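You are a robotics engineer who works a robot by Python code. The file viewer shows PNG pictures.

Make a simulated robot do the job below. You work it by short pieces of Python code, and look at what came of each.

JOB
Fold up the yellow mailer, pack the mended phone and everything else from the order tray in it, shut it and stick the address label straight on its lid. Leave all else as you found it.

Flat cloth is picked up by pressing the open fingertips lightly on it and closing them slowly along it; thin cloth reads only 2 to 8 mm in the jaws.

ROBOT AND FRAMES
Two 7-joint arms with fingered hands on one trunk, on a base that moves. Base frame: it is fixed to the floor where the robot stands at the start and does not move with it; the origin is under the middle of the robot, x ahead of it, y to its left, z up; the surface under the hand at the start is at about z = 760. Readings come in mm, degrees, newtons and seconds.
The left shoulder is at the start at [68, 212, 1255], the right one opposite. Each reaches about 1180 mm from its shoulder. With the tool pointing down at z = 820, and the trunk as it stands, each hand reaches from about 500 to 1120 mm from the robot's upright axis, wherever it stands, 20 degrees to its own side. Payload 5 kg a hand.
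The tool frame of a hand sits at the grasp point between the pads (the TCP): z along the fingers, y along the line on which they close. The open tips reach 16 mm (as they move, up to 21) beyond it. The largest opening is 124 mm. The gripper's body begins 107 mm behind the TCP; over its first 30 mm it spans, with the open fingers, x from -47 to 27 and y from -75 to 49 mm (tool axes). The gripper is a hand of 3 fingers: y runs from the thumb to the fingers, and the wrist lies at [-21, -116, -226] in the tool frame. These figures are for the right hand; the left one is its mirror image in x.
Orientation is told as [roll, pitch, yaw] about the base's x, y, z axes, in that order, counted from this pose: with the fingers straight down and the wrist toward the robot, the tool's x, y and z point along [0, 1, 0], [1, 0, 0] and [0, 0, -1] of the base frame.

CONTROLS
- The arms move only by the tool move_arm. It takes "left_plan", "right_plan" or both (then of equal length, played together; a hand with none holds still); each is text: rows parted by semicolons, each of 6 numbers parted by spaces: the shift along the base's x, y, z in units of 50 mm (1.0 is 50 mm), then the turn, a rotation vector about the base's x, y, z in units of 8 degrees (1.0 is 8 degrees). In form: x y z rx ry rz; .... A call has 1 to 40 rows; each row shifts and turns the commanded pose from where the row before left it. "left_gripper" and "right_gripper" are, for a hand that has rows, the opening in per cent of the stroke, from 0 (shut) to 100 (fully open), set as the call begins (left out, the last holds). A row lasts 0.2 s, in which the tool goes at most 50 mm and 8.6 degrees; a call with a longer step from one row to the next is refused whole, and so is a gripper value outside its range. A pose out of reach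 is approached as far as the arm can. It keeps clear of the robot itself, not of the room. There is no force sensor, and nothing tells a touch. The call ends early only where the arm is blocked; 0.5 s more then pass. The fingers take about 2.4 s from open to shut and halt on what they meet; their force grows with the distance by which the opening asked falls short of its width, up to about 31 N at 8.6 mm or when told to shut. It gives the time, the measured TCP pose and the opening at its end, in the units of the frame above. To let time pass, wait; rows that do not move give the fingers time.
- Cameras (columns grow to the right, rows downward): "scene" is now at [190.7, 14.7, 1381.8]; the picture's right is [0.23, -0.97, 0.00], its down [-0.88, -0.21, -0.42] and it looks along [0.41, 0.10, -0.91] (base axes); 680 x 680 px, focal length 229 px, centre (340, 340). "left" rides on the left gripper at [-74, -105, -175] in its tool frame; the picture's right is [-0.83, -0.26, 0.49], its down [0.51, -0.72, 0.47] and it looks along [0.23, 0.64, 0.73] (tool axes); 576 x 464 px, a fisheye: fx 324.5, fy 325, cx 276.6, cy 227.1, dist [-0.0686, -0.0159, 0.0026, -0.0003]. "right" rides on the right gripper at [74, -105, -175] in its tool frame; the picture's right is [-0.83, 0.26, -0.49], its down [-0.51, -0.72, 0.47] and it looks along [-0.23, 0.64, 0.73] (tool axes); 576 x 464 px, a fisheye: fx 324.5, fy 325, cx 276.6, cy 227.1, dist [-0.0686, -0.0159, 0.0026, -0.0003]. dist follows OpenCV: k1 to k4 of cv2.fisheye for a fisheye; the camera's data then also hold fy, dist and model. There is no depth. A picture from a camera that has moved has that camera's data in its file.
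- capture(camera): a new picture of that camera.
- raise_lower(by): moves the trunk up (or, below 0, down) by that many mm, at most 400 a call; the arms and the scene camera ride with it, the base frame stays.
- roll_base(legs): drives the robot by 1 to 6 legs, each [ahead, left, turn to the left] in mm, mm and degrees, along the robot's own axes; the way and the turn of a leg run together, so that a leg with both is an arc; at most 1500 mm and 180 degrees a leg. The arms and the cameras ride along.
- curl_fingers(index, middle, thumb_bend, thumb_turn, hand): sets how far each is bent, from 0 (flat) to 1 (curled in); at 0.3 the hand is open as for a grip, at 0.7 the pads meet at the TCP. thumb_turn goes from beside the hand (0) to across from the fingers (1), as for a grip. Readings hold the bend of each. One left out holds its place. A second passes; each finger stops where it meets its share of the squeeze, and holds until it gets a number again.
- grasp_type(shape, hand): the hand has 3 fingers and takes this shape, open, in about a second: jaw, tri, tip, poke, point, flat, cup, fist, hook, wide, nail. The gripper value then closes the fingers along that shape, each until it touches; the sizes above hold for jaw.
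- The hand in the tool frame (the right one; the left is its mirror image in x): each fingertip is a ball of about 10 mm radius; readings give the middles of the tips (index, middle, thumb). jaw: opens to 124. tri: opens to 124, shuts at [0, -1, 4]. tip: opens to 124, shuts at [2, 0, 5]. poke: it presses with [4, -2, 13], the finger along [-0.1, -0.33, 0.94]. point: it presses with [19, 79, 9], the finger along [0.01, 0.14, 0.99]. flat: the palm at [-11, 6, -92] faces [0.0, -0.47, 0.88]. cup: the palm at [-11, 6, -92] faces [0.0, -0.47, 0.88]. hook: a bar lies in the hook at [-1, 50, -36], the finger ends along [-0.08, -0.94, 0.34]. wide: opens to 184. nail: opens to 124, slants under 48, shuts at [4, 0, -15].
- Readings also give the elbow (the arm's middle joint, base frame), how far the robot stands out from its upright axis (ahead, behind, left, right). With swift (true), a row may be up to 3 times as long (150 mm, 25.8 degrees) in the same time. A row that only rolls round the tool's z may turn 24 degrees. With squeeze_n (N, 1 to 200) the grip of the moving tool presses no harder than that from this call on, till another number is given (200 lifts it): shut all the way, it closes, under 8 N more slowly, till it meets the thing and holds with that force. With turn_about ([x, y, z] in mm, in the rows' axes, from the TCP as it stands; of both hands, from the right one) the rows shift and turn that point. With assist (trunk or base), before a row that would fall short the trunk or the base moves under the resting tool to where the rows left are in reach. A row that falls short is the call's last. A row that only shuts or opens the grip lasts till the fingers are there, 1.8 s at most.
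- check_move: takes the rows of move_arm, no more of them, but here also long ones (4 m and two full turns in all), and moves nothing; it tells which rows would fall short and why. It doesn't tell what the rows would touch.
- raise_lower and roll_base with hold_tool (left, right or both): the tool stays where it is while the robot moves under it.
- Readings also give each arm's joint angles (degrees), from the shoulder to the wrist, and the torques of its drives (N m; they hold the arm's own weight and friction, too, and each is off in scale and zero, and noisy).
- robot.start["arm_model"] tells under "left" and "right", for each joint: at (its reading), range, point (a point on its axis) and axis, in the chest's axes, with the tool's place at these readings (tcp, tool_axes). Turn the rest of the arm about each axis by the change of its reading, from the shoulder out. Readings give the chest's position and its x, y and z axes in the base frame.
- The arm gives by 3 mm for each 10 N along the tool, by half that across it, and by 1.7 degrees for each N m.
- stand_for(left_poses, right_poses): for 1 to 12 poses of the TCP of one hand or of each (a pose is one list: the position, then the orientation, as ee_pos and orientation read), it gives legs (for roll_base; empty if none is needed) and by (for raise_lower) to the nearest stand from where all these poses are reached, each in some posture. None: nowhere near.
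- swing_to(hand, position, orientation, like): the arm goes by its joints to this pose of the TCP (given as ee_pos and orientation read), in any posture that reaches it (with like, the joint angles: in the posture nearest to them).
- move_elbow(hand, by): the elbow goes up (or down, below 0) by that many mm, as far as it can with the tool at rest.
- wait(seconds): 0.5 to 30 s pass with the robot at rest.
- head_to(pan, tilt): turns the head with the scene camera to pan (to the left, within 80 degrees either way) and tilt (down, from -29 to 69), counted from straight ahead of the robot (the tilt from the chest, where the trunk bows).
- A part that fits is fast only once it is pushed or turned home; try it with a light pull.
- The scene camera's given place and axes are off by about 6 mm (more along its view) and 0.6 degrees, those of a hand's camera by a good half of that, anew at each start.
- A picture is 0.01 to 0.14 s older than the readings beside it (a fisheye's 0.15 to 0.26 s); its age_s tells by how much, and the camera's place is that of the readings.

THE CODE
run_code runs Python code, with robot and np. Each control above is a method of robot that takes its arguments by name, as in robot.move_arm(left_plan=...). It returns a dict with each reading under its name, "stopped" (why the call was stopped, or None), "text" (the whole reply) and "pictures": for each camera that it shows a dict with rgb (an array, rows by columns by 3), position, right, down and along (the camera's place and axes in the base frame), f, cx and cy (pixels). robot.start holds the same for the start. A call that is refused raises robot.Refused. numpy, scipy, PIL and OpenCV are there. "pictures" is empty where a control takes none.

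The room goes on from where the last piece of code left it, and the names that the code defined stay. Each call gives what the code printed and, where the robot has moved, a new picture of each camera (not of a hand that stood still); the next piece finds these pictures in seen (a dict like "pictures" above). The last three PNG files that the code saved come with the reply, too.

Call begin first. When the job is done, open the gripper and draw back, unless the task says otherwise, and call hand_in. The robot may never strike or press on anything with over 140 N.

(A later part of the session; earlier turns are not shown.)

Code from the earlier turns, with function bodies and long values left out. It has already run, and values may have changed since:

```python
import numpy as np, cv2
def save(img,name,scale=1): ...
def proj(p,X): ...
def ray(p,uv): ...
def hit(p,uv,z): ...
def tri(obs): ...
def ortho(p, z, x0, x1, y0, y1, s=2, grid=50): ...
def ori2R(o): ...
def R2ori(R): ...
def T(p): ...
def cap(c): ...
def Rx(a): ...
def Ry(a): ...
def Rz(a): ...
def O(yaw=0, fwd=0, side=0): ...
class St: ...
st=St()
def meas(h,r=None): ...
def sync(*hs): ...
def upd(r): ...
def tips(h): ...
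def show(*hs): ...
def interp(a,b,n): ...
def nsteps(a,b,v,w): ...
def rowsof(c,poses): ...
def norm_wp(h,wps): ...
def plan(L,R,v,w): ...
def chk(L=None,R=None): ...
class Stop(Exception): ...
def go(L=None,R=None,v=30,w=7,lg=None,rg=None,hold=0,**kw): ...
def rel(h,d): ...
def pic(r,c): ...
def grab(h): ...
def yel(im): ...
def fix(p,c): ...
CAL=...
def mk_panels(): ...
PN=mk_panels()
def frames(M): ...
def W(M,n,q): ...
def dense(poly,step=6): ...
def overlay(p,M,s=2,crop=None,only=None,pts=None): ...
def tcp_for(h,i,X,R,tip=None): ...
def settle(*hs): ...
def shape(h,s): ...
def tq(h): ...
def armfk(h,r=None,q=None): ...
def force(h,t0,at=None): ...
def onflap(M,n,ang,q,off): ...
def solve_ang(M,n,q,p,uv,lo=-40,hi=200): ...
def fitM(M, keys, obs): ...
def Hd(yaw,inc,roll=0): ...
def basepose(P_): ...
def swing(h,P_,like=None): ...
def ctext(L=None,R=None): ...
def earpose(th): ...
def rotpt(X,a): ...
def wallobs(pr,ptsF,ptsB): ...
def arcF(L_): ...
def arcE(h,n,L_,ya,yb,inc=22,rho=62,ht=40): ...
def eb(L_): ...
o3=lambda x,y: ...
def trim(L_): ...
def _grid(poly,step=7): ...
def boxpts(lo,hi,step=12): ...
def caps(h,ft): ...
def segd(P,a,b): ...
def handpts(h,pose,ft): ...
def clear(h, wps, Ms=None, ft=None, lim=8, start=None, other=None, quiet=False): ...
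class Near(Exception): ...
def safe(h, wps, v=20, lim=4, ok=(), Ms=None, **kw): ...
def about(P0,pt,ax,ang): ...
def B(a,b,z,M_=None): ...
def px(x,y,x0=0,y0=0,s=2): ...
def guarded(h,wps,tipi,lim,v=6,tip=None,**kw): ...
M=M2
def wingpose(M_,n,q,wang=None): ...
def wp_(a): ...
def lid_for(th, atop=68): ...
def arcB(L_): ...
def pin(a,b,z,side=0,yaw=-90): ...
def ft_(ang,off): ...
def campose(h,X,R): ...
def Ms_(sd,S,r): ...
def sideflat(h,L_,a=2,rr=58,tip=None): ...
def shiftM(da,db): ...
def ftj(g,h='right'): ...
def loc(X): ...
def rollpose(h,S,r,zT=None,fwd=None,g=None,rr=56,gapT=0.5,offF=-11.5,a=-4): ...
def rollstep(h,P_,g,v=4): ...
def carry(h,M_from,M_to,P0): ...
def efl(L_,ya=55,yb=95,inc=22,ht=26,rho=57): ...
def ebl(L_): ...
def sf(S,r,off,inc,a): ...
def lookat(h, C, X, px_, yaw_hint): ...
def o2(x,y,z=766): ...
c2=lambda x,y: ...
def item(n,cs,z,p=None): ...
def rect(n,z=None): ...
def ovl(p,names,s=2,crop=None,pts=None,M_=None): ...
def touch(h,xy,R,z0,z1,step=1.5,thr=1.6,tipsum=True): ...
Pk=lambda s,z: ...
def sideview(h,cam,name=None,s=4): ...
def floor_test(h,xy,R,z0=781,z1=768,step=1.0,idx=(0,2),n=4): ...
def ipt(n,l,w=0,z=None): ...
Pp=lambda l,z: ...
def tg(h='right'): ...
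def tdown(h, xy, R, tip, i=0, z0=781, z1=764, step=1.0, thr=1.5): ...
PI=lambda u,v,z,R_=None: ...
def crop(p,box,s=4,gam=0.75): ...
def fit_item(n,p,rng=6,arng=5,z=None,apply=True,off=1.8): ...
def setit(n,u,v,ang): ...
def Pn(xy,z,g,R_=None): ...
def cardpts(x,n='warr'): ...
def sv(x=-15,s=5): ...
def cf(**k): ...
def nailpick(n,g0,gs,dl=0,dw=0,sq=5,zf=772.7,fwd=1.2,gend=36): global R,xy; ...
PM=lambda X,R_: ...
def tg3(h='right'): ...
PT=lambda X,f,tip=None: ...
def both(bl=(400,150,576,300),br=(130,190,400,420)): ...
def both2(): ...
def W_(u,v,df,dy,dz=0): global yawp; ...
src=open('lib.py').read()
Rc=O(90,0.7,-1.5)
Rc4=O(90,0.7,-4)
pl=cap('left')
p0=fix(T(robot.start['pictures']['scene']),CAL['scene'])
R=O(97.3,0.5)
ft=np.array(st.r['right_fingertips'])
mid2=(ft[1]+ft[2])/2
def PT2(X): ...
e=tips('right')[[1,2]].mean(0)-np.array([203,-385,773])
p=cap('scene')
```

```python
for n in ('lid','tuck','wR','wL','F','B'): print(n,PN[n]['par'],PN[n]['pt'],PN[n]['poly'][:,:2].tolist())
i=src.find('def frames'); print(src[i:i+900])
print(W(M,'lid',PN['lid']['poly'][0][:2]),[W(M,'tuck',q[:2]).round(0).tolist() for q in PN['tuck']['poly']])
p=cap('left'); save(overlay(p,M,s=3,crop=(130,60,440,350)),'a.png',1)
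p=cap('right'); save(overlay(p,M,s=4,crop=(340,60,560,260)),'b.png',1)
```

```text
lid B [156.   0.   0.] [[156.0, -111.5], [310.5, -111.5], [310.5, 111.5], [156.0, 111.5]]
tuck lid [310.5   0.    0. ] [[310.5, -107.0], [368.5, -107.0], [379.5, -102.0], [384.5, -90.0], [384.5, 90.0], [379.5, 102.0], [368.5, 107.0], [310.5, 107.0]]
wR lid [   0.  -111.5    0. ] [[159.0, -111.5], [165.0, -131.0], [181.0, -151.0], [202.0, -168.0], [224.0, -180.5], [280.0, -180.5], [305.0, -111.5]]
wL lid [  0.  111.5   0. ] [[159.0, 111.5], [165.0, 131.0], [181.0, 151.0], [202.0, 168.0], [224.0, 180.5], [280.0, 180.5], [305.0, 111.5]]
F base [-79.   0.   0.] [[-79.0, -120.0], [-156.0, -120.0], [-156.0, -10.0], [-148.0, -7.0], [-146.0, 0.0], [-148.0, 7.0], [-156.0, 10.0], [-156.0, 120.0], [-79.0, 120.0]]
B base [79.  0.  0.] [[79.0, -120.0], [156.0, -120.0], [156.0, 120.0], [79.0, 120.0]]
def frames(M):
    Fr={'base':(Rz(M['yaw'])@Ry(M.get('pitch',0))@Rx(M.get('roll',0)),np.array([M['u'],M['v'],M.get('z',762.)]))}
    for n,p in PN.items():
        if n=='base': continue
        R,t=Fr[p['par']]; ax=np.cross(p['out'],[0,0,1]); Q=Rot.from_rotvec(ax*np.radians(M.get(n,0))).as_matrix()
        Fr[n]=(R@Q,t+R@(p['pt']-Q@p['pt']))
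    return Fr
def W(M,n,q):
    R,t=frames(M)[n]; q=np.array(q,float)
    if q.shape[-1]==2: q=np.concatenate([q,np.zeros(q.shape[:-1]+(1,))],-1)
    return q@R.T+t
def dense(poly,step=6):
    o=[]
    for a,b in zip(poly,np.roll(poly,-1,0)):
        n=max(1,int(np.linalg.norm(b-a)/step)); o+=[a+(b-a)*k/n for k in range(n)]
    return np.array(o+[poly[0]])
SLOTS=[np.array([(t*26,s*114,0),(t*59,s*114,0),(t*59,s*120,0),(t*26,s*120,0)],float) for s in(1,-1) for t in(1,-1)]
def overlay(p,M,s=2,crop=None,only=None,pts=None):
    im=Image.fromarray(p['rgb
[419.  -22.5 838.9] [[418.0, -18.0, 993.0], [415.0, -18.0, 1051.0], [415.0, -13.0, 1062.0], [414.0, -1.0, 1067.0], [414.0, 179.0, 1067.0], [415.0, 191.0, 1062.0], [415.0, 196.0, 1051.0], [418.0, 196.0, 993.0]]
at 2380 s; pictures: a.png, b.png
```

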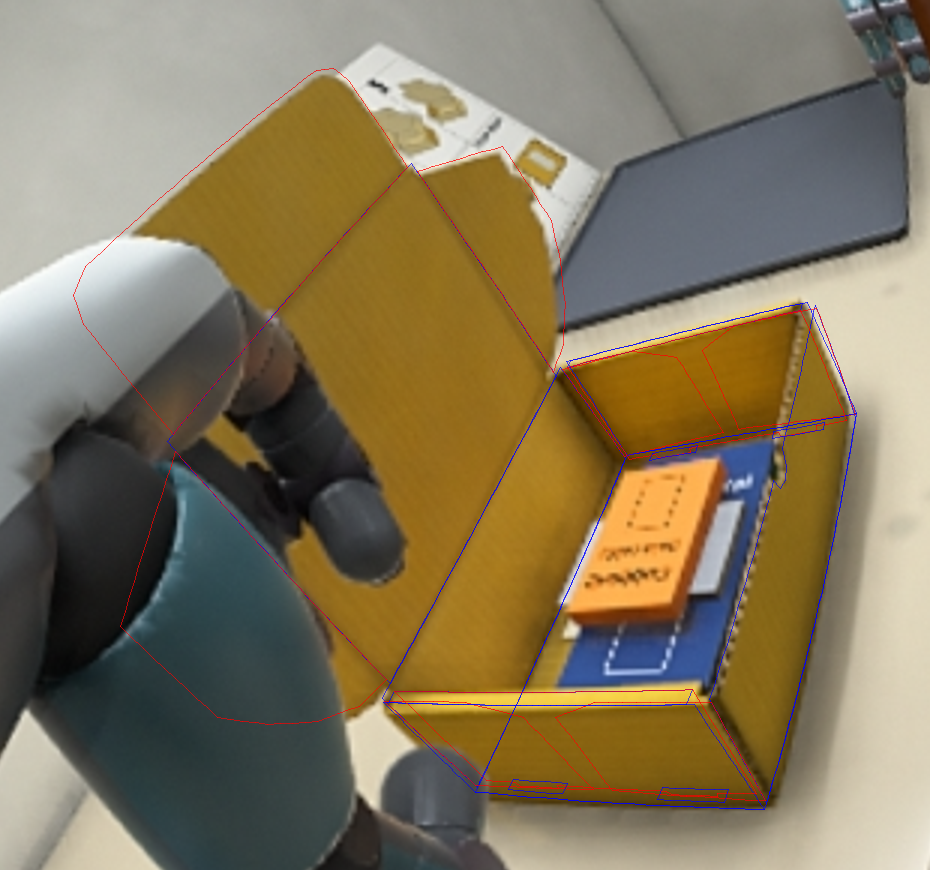

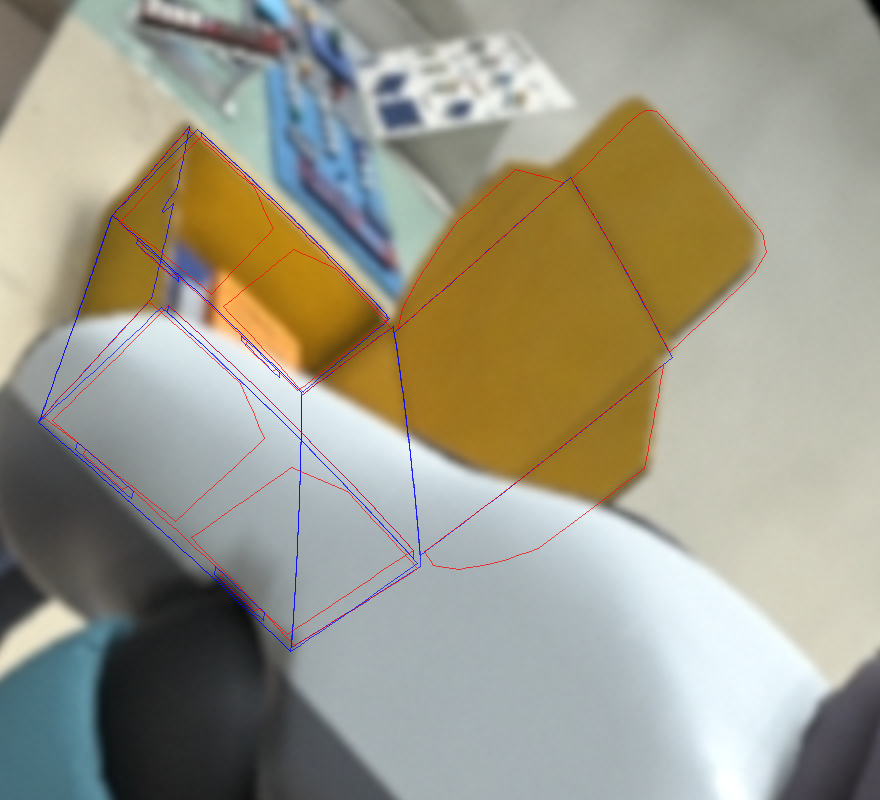

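```python
print(ftj(40) if callable(ftj) else ftj)
M['wR']=7; M['tuck']=3
RhL=O(0,0,-80)
def wingpt(s,b,off=0): return W(M,'lid',(156+s,b,off))
HL=(wingpt(122,127),RhL); HL0=(wingpt(122,215),RhL)
print(HL[0])
ftl=lambda g:(np.array(ftj(g))*[-1,1,1]).tolist()
clear('left',[(np.array([330,330,970.]),O(-25,10,-45)),HL0,HL],ft=ftl(35),lim=12)
ctext(L=[(np.array([330,330,970.]),O(-25,10,-45)),HL0,HL])
gR=50; fR=np.array(ftj(gR)); tipR=(fR[0]+fR[1])/2
def tuckpose(th,b=62,yaw=0,off=-11.5,f0=8,f1=38):
    f=f0+(f1-f0)*np.clip(th,0,140)/135; r=63-np.radians(max(th,0)-(f-f0))*10
    R_=O(yaw,f); X=onflap(M,'tuck',th,(310.5+r,b),off)
    return (X-R_@tipR,R_)
ths=list(range(0,141,10))
P0=tuckpose(0,off=-22); Pup=(P0[0]+[0,0,50],P0[1])
ctext(R=[(np.array([260,-250,1000.]),O(45,10)),(np.array([280,0,1100.]),O(10,10)),Pup,P0]+[tuckpose(t) for t in ths])
clear('right',[tuckpose(t) for t in ths],Ms=[dict(M,tuck=t) for t in ths],ft=fR.tolist(),lim=14,other=HL)
```

```text
[[8.3, 35.1, 5], [-15.7, 35.1, 5], [0, -35.6, 3.5]]
[418.  216.  960.9]
left near: {}
every row is in reach
every row is in reach
right near: {'tuck/f0': (6, 0), 'tuck/tip0': (1, 14), 'tuck/f1': (11, 0), 'tuck/tip1': (1, 11)}
at 2380 s; pictures: scene
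```

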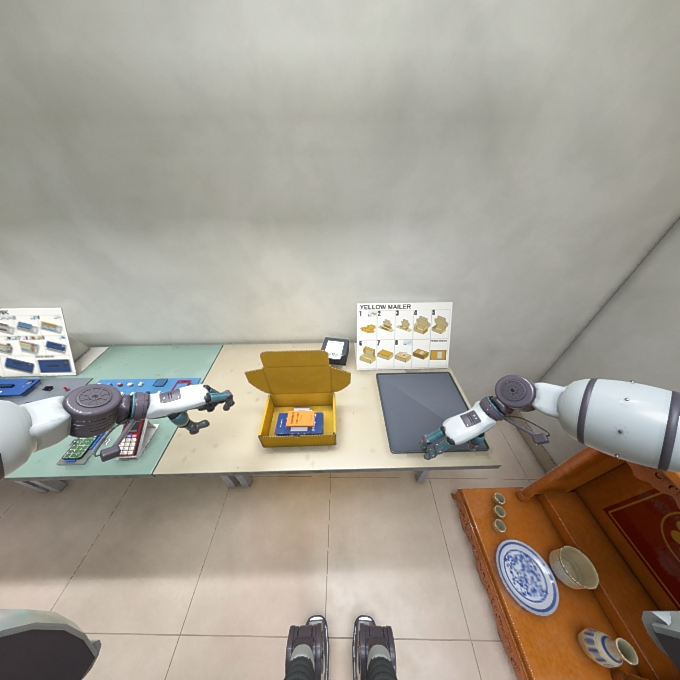

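```python
shape('left','jaw'); sync('left')
go(L=rel('left',[0,0,0]),lg=38,squeeze_n=200,hold=6)
safe('left',[(np.array([330,330,970.]),O(-25,10,-45)),HL0],v=20,lim=8,hold=2); show('left')
p=cap('left'); save(overlay(p,M,s=2,pts=tips('left')),'a.png',1)
p=cap('scene'); save(overlay(p,M,s=5,crop=(170,320,370,470),pts=tips('left')),'b.png',1)
```

```text
left pos [416.4 304.5 958.6] err [-1.5  0.5 -2.3] rerr [ 0.2  0.5 -0.5] gap 47.2 tips [[449.7, 297.8, 965.3], [449.0, 301.6, 941.9], [382.2, 301.3, 957.6]] q [23.8, 56.8, -29.9, 79.1, 153.1, -45.7, -19.4] elb [-118.6  549.6 1117.3]
at 2388 s; pictures: scene, left, a.png, b.png
```

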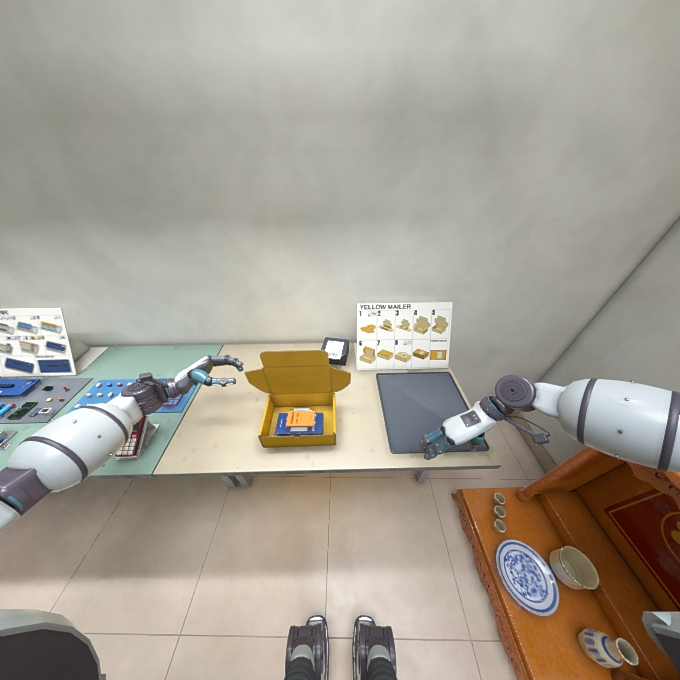

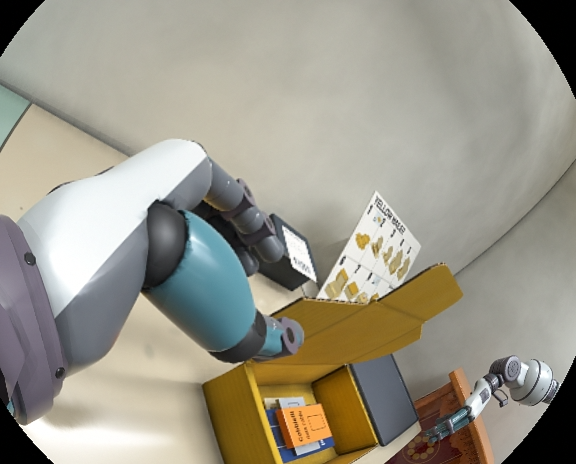

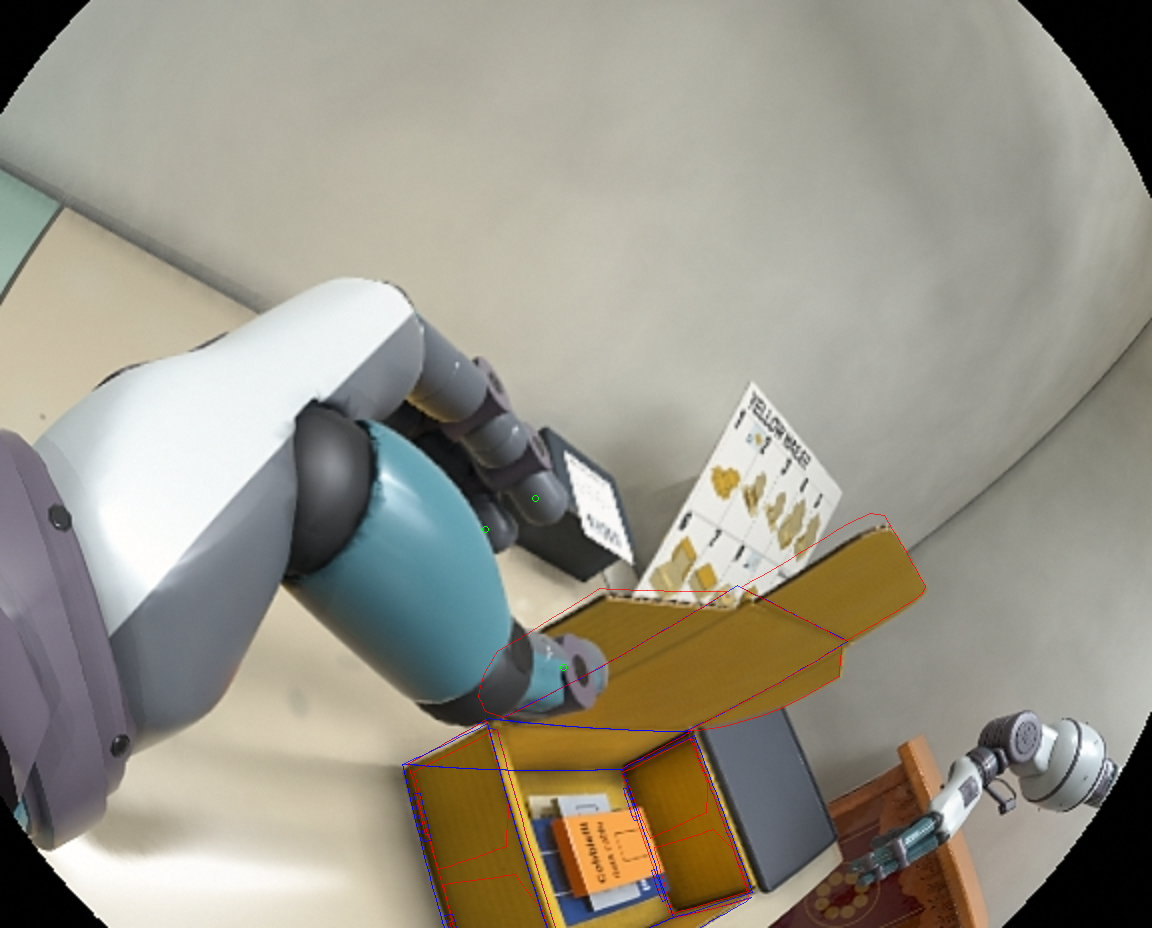

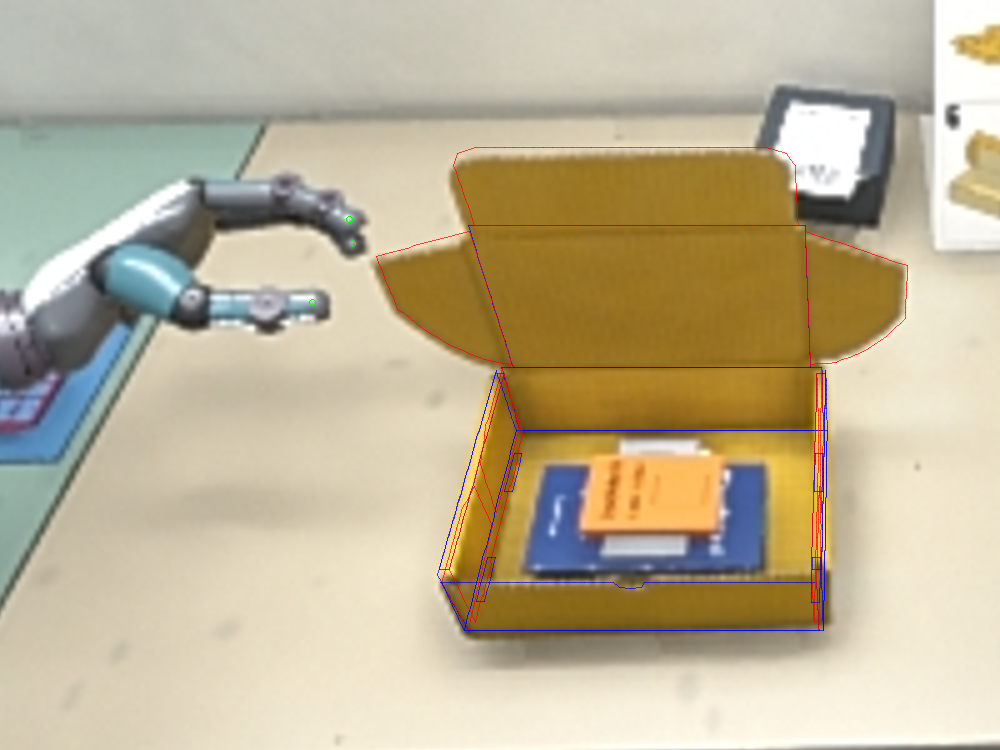

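```python
M['lid']=5.0; M['tuck']=2; M['wR']=6
HL=(wingpt(122,127)+[1.2,0,2],RhL)
go(L=HL,v=10,hold=2); tg3('left')
p=cap('left'); save(overlay(p,M,s=3,pts=tips('left'),crop=(150,170,500,464)),'a.png',1)
go(L=rel('left',[0,0,0]),lg=0,squeeze_n=25,hold=8); tg3('left')
p=cap('left'); save(overlay(p,M,s=3,pts=tips('left'),crop=(150,170,500,464)),'b.png',1)
```

```text
gap 47.2 tips [[449.0, 207.7, 967.9], [448.2, 211.6, 944.5], [381.4, 211.2, 960.1]] err [-0.3 -1.5 -1.6]
  gap 0.0 tips [[420.1, 208.1, 967.6], [422.8, 213.3, 944.7], [404.3, 212.0, 961.3]] err [-0.4 -1.8 -1.2]
at 2394 s; pictures: scene, left, a.png, b.png
```

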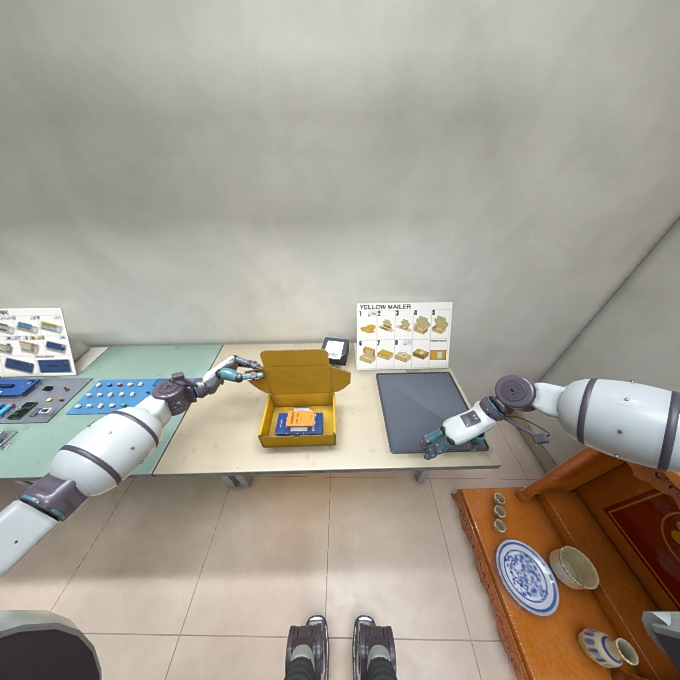

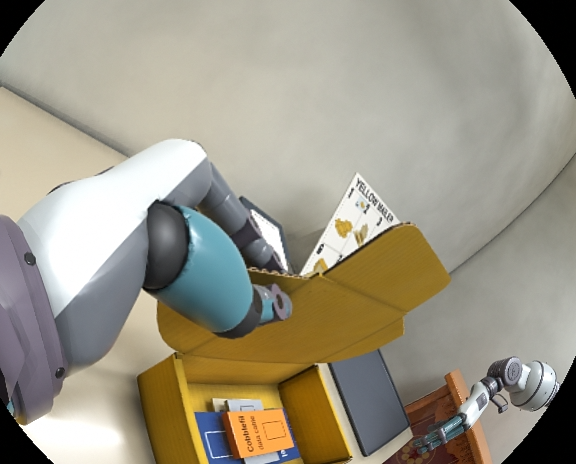

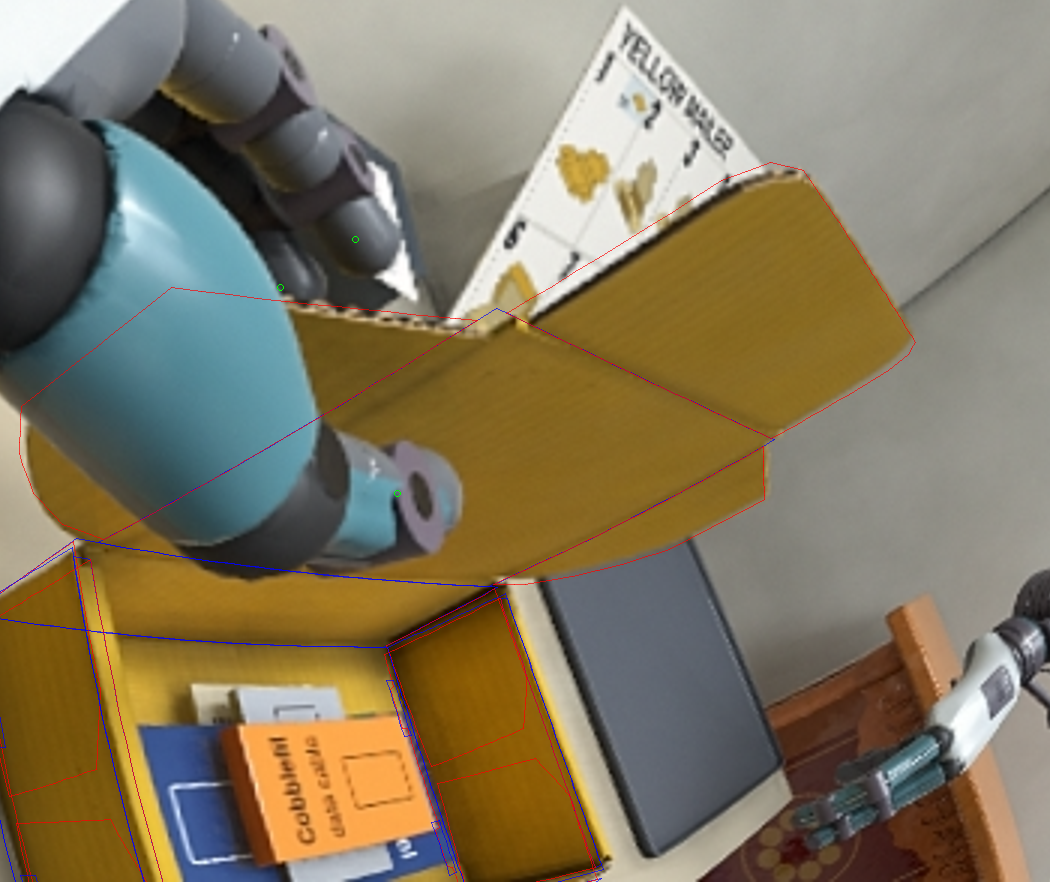

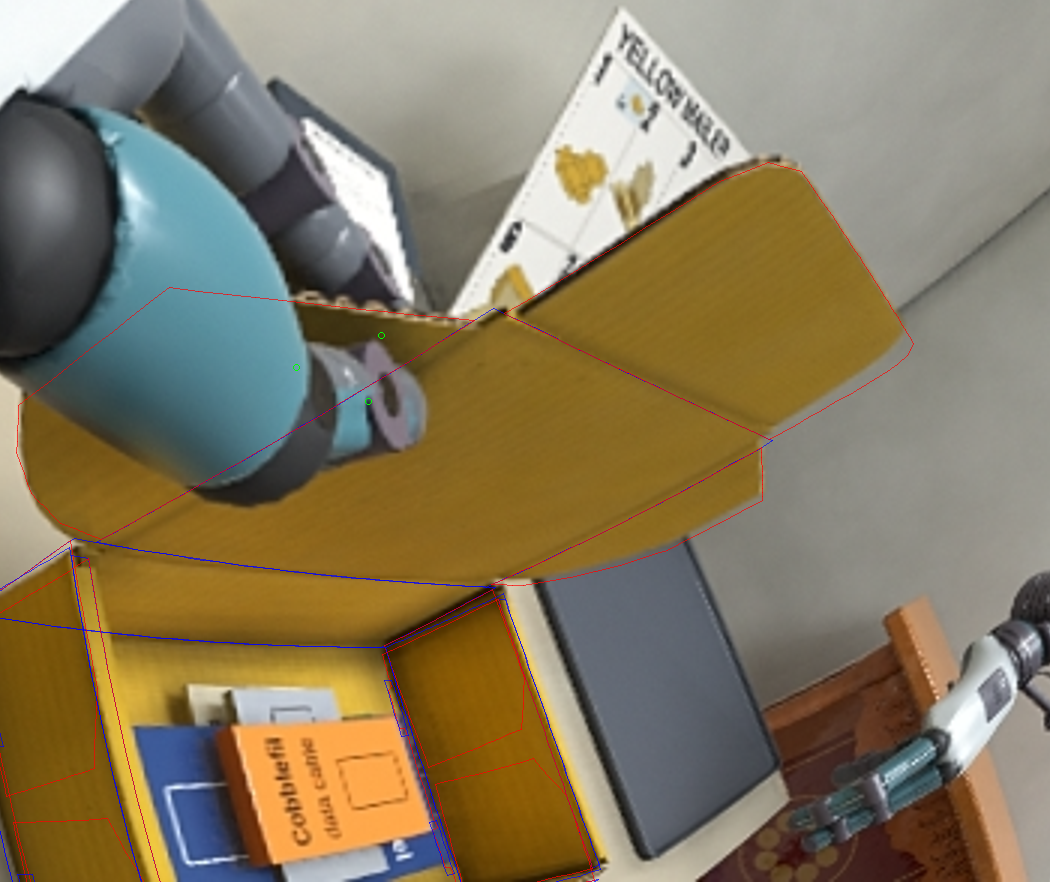

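```python
P0=tuckpose(0,off=-24); Pup=(P0[0]+[0,0,45],P0[1])
safe('right',[(np.array([260,-250,1000.]),O(45,10)),(np.array([280,0,1100.]),O(10,10)),Pup],v=25,lim=8,rg=gR)
safe('right',[P0],v=10,lim=5,hold=1); tg3(); show('right')
p=cap('left'); save(overlay(p,M,s=3,pts=tips('right'),crop=(200,100,550,464)),'a.png',1)
```

```text
gap 61.8 tips [[433.4, 164.9, 1057.7], [434.2, 140.9, 1058.3], [351.4, 155.8, 1047.8]] err [-1.1  1.2  1.4]
right pos [ 392.8  155.9 1057.7] err [-1.1  1.2  1.4] rerr [ 0.  -0.2  0.3] gap 61.8 tips [[433.4, 164.9, 1057.7], [434.2, 140.9, 1058.3], [351.4, 155.8, 1047.8]] q [74.7, 8.7, -79.4, 103.6, 23.0, -98.1, 82.0] elb [ 220.8 -302.4 1190.3]
at 2402 s; pictures: scene, right, a.png
```

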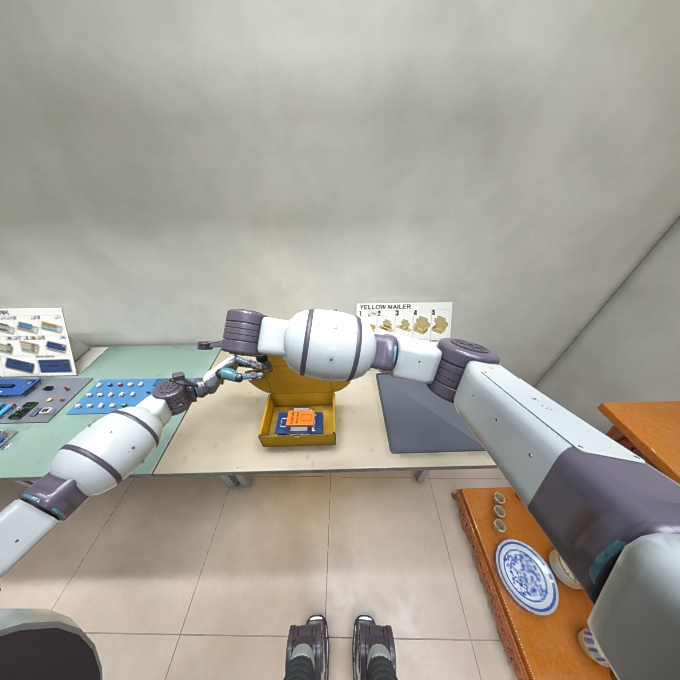

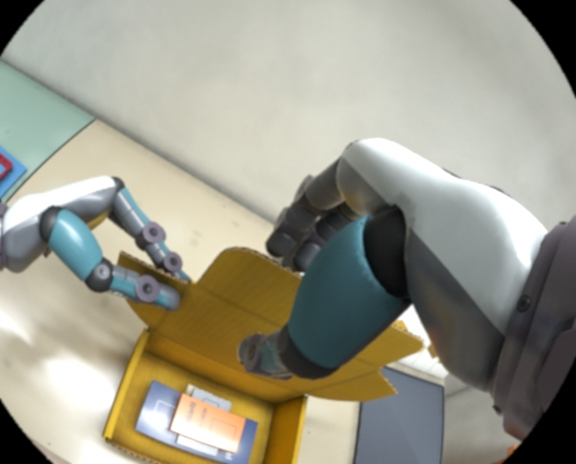

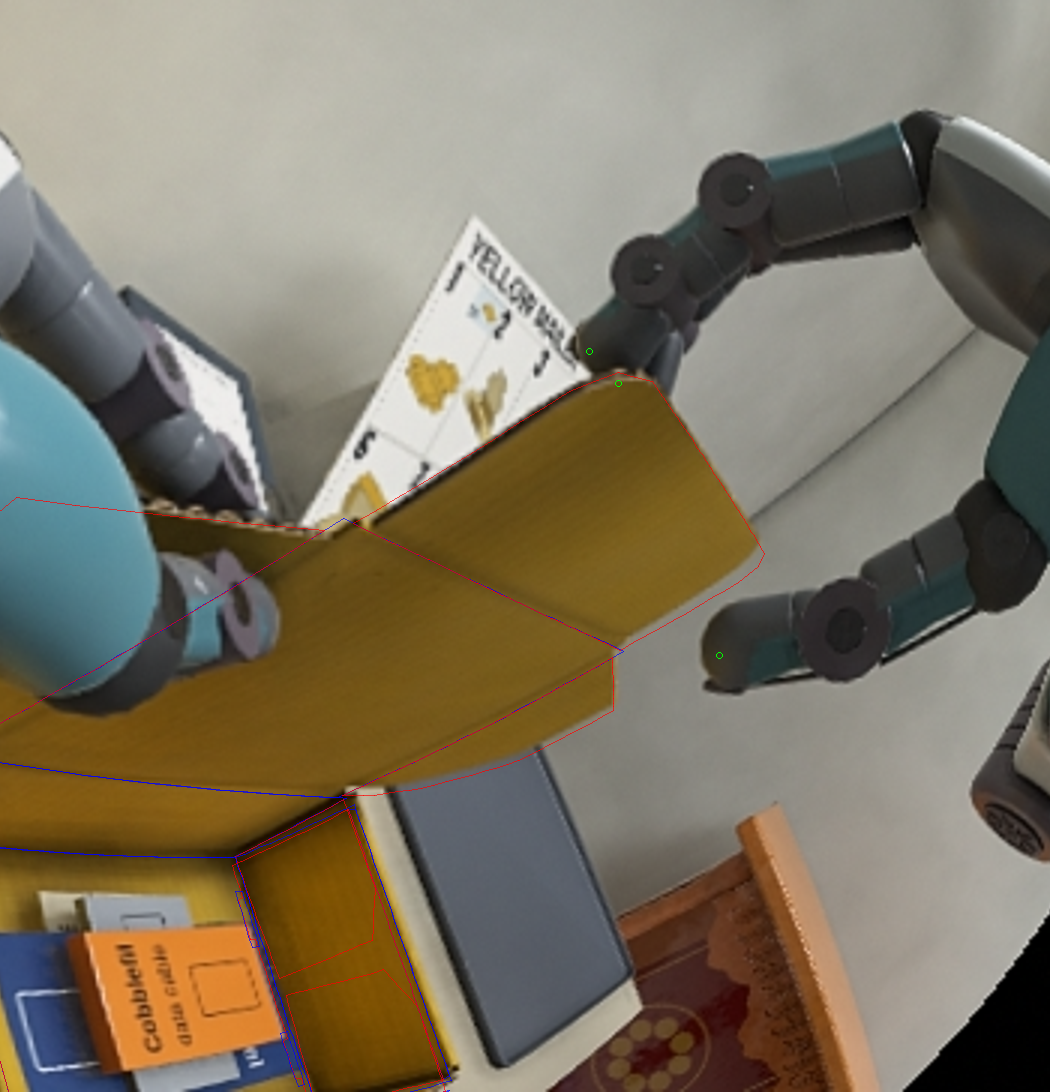

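```python
def tp(t,**k):
    P=tuckpose(t,**k); return (P[0]+[0.7,0,-1.5],P[1])
go(R=[tp(t) for t in range(0,61,5)],v=6,w=4,hold=1); tg3(); tg3('left')
p=cap('left'); save(overlay(p,dict(M,tuck=60),s=3,pts=tips('right'),crop=(120,150,550,464)),'a.png',1)
```

```text
gap 62.3 tips [[368.5, 163.7, 1031.7], [367.0, 140.4, 1031.8], [291.1, 155.6, 1001.7]] err [-1.9  0.8  3.6]
  gap 0.0 tips [[417.7, 210.0, 962.8], [427.5, 211.5, 940.2], [404.4, 212.1, 952.3]] err [ 0.6 -1.9 -4.5]
at 2405 s; pictures: scene, right, a.png
```

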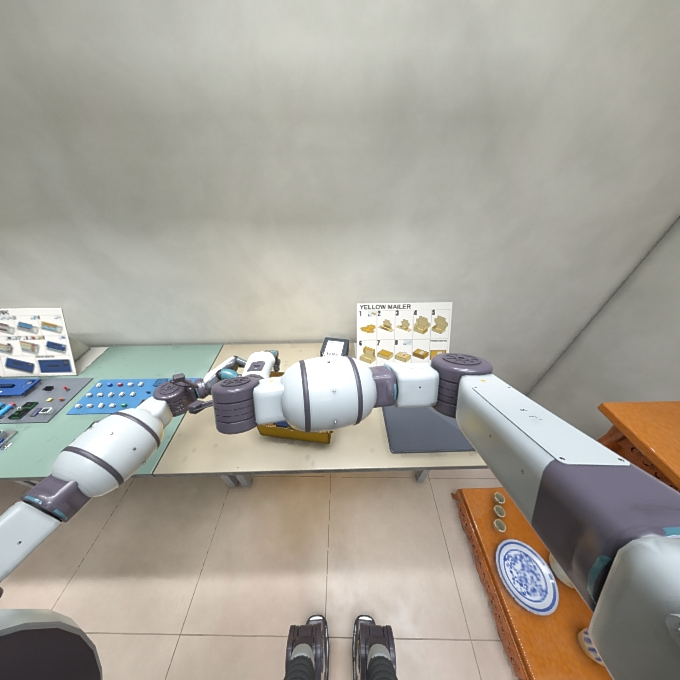

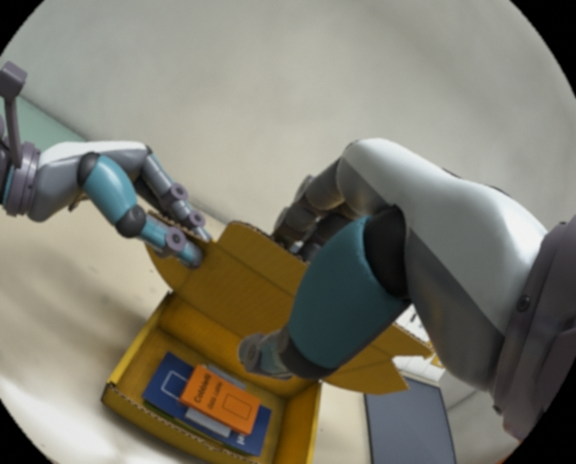

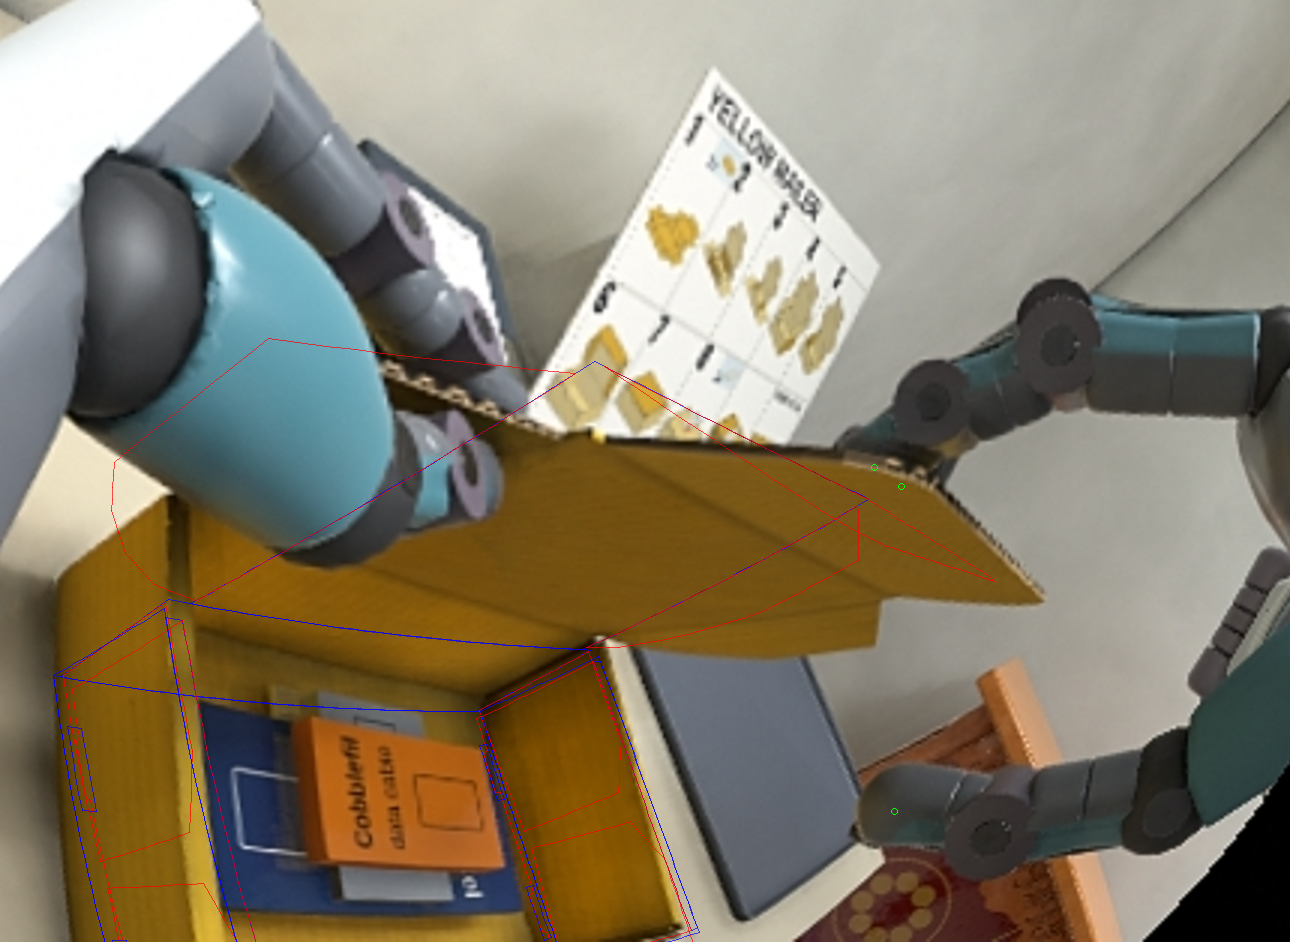

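```python
pA=cap('right'); save(overlay(pA,dict(M,tuck=60),s=2),'c.png',1)
go(R=[tp(t) for t in range(55,-1,-5)]+[P0],v=6,w=4,hold=1); tg3(); tg3('left')
p=cap('left'); save(overlay(p,M,s=3,pts=tips('right'),crop=(120,150,550,464)),'a.png',1)
p=cap('right'); save(overlay(p,M,s=3,crop=(60,180,440,464)),'b.png',1)
```

```text
gap 61.8 tips [[433.4, 163.1, 1057.5], [433.3, 138.7, 1058.3], [350.5, 155.1, 1047.1]] err [-1.9  0.3  0.7]
  gap 0.0 tips [[419.7, 211.5, 965.5], [427.6, 214.4, 944.8], [405.5, 214.0, 957.0]] err [ 1.4  0.5 -1.4]
at 2408 s; pictures: scene, right, c.png, a.png, b.png
```

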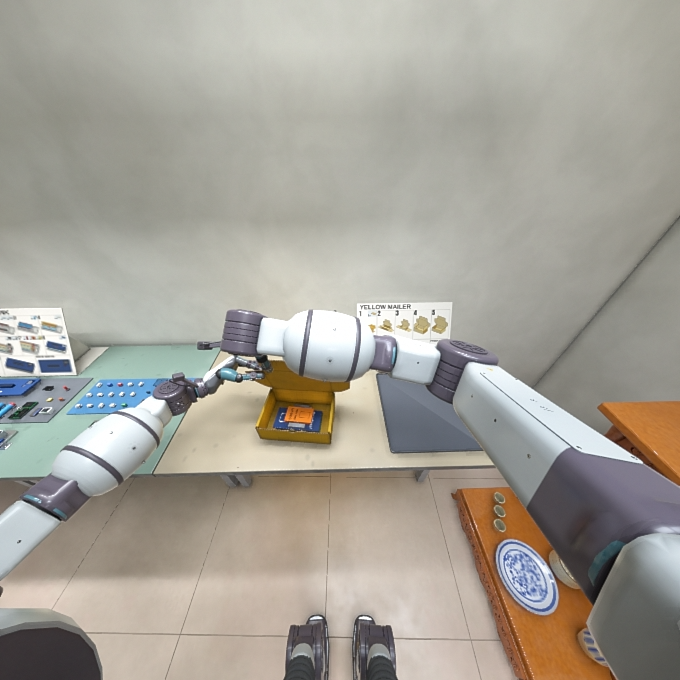

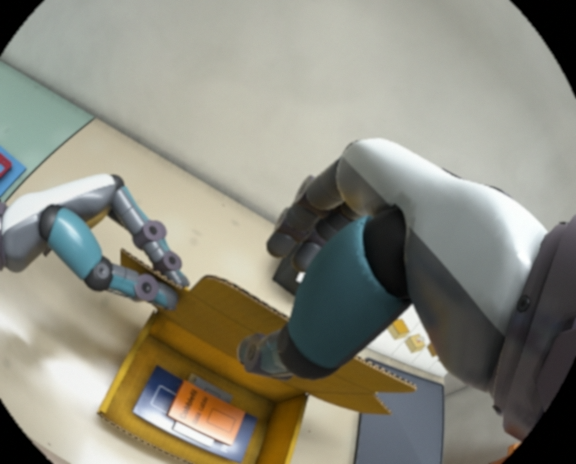

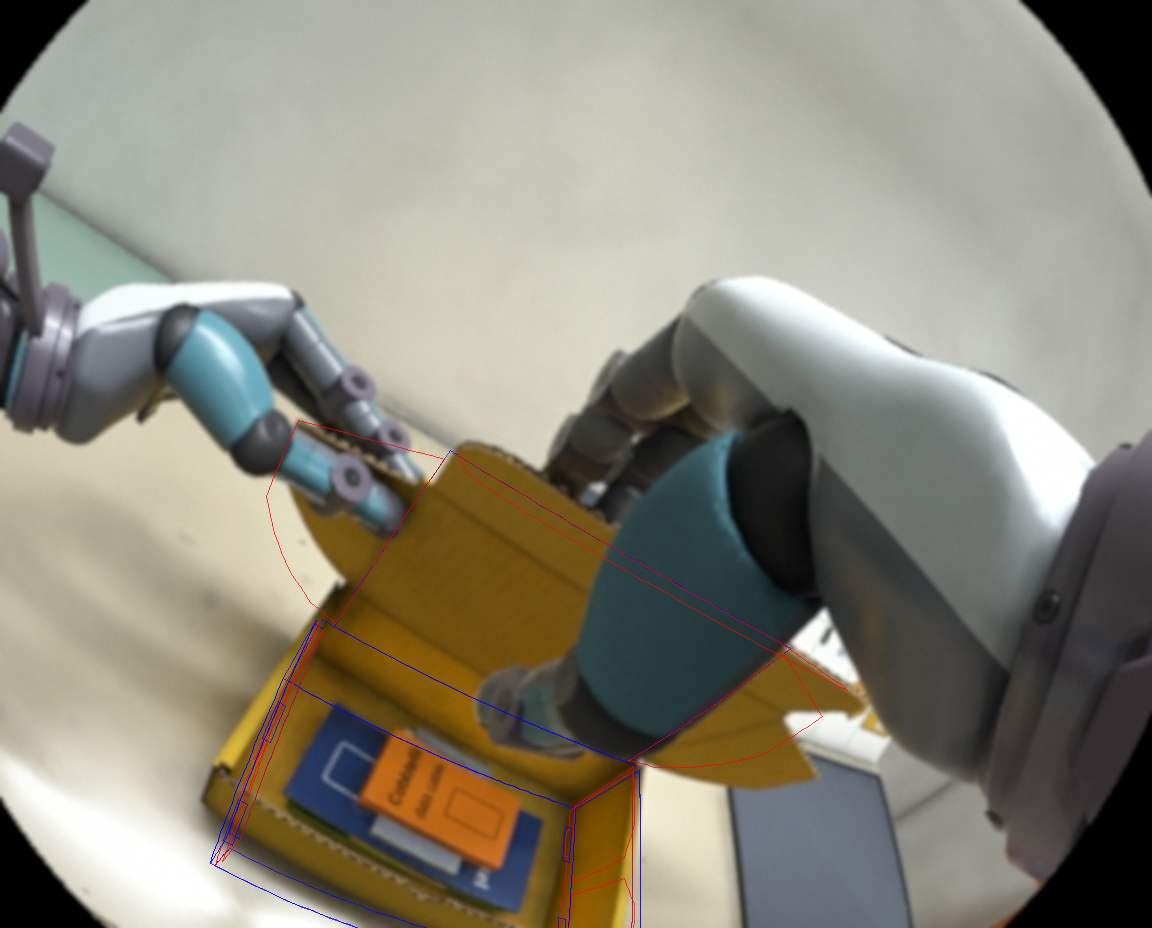

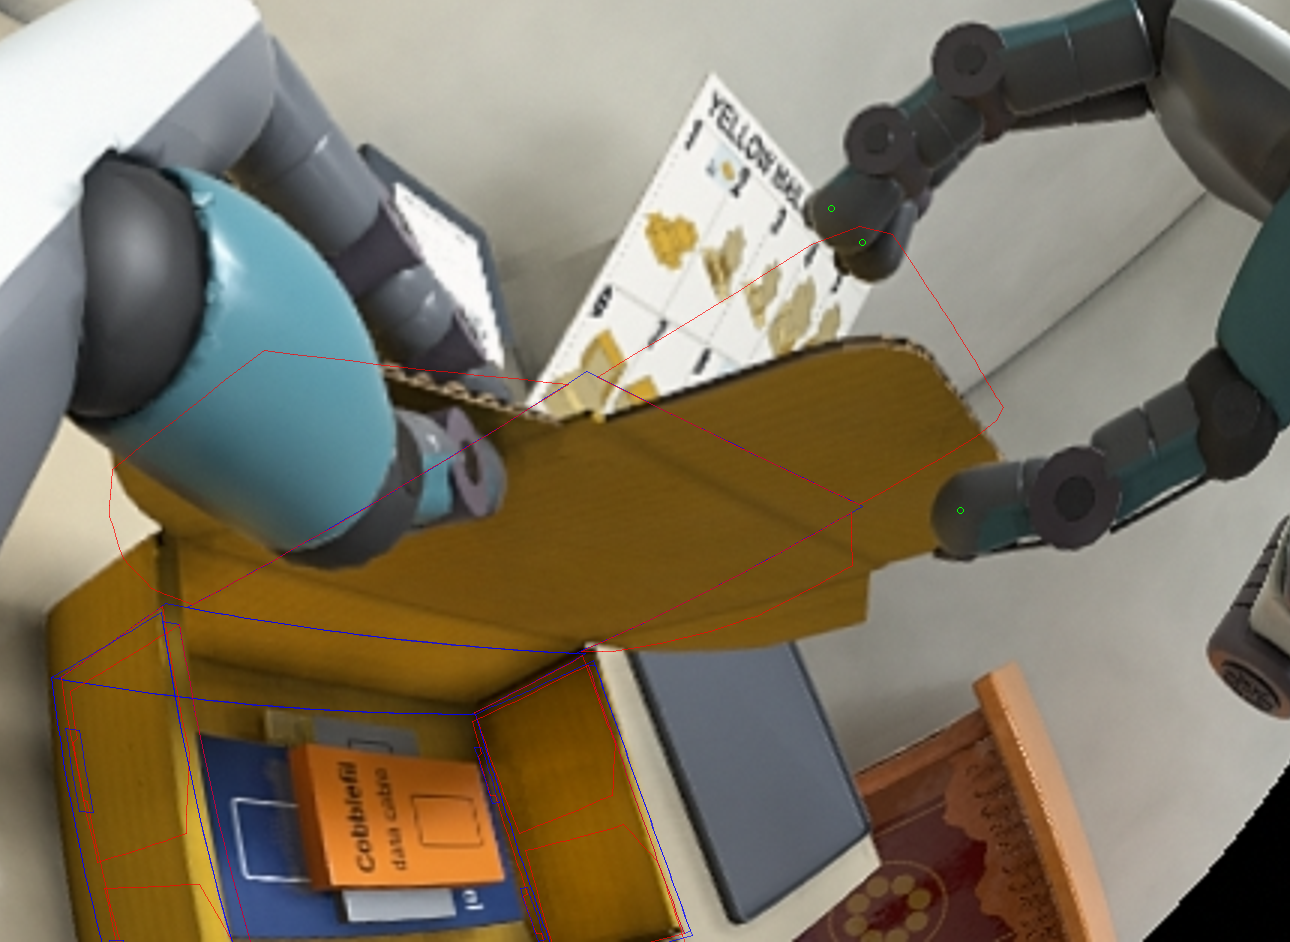

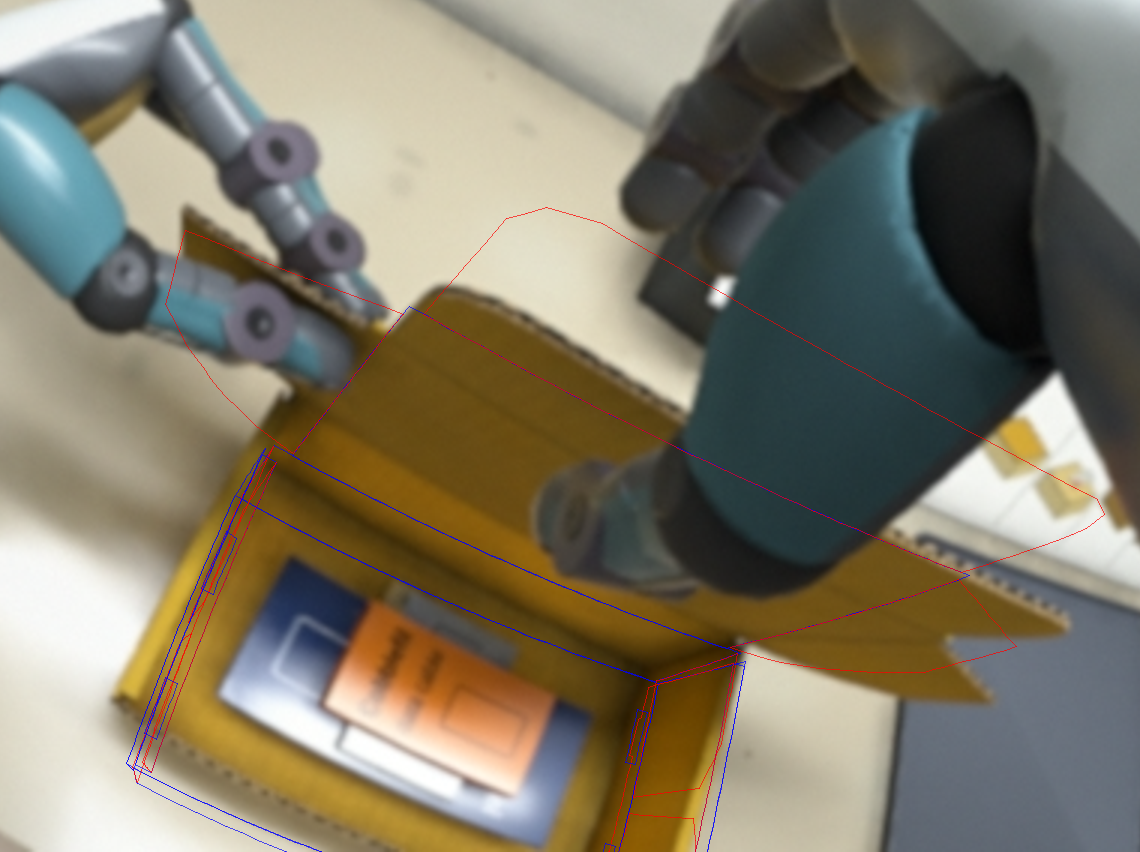

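```python
go(R=rel('right',[0,0,50]),v=12)
go(L=rel('left',[0,0,0]),lg=45,hold=8); tg3('left')
go(L=rel('left',[8,95,0]),v=12)
RC,sx=lookat('right',np.array([300,-270,1060.]),np.array([390,90,930.]),np.array([260,110.]),60)
print(RC[0],sx)
ctext(R=[(np.array([300,-100,1100.]),O(30,20)),RC])
clear('right',[(np.array([300,-100,1100.]),O(30,20)),RC],lim=30)
```

```text
gap 55.4 tips [[455.9, 209.5, 968.7], [454.9, 214.0, 945.2], [378.0, 213.1, 961.1]] err [ 1.3  0.  -1.5]
[ 391.  -150.9  903. ] [69.6 12.8  9.6]
every row is in reach
right near: {'tuck/tip0': (29, 0), 'tuck/tip1': (30, 0), 'wR/tip1': (4, 1), 'wR/tip0': (6, 1), 'wR/f1': (2, 1), 'wR/f0': (2, 1)}
at 2415 s; pictures: scene, right, left
```

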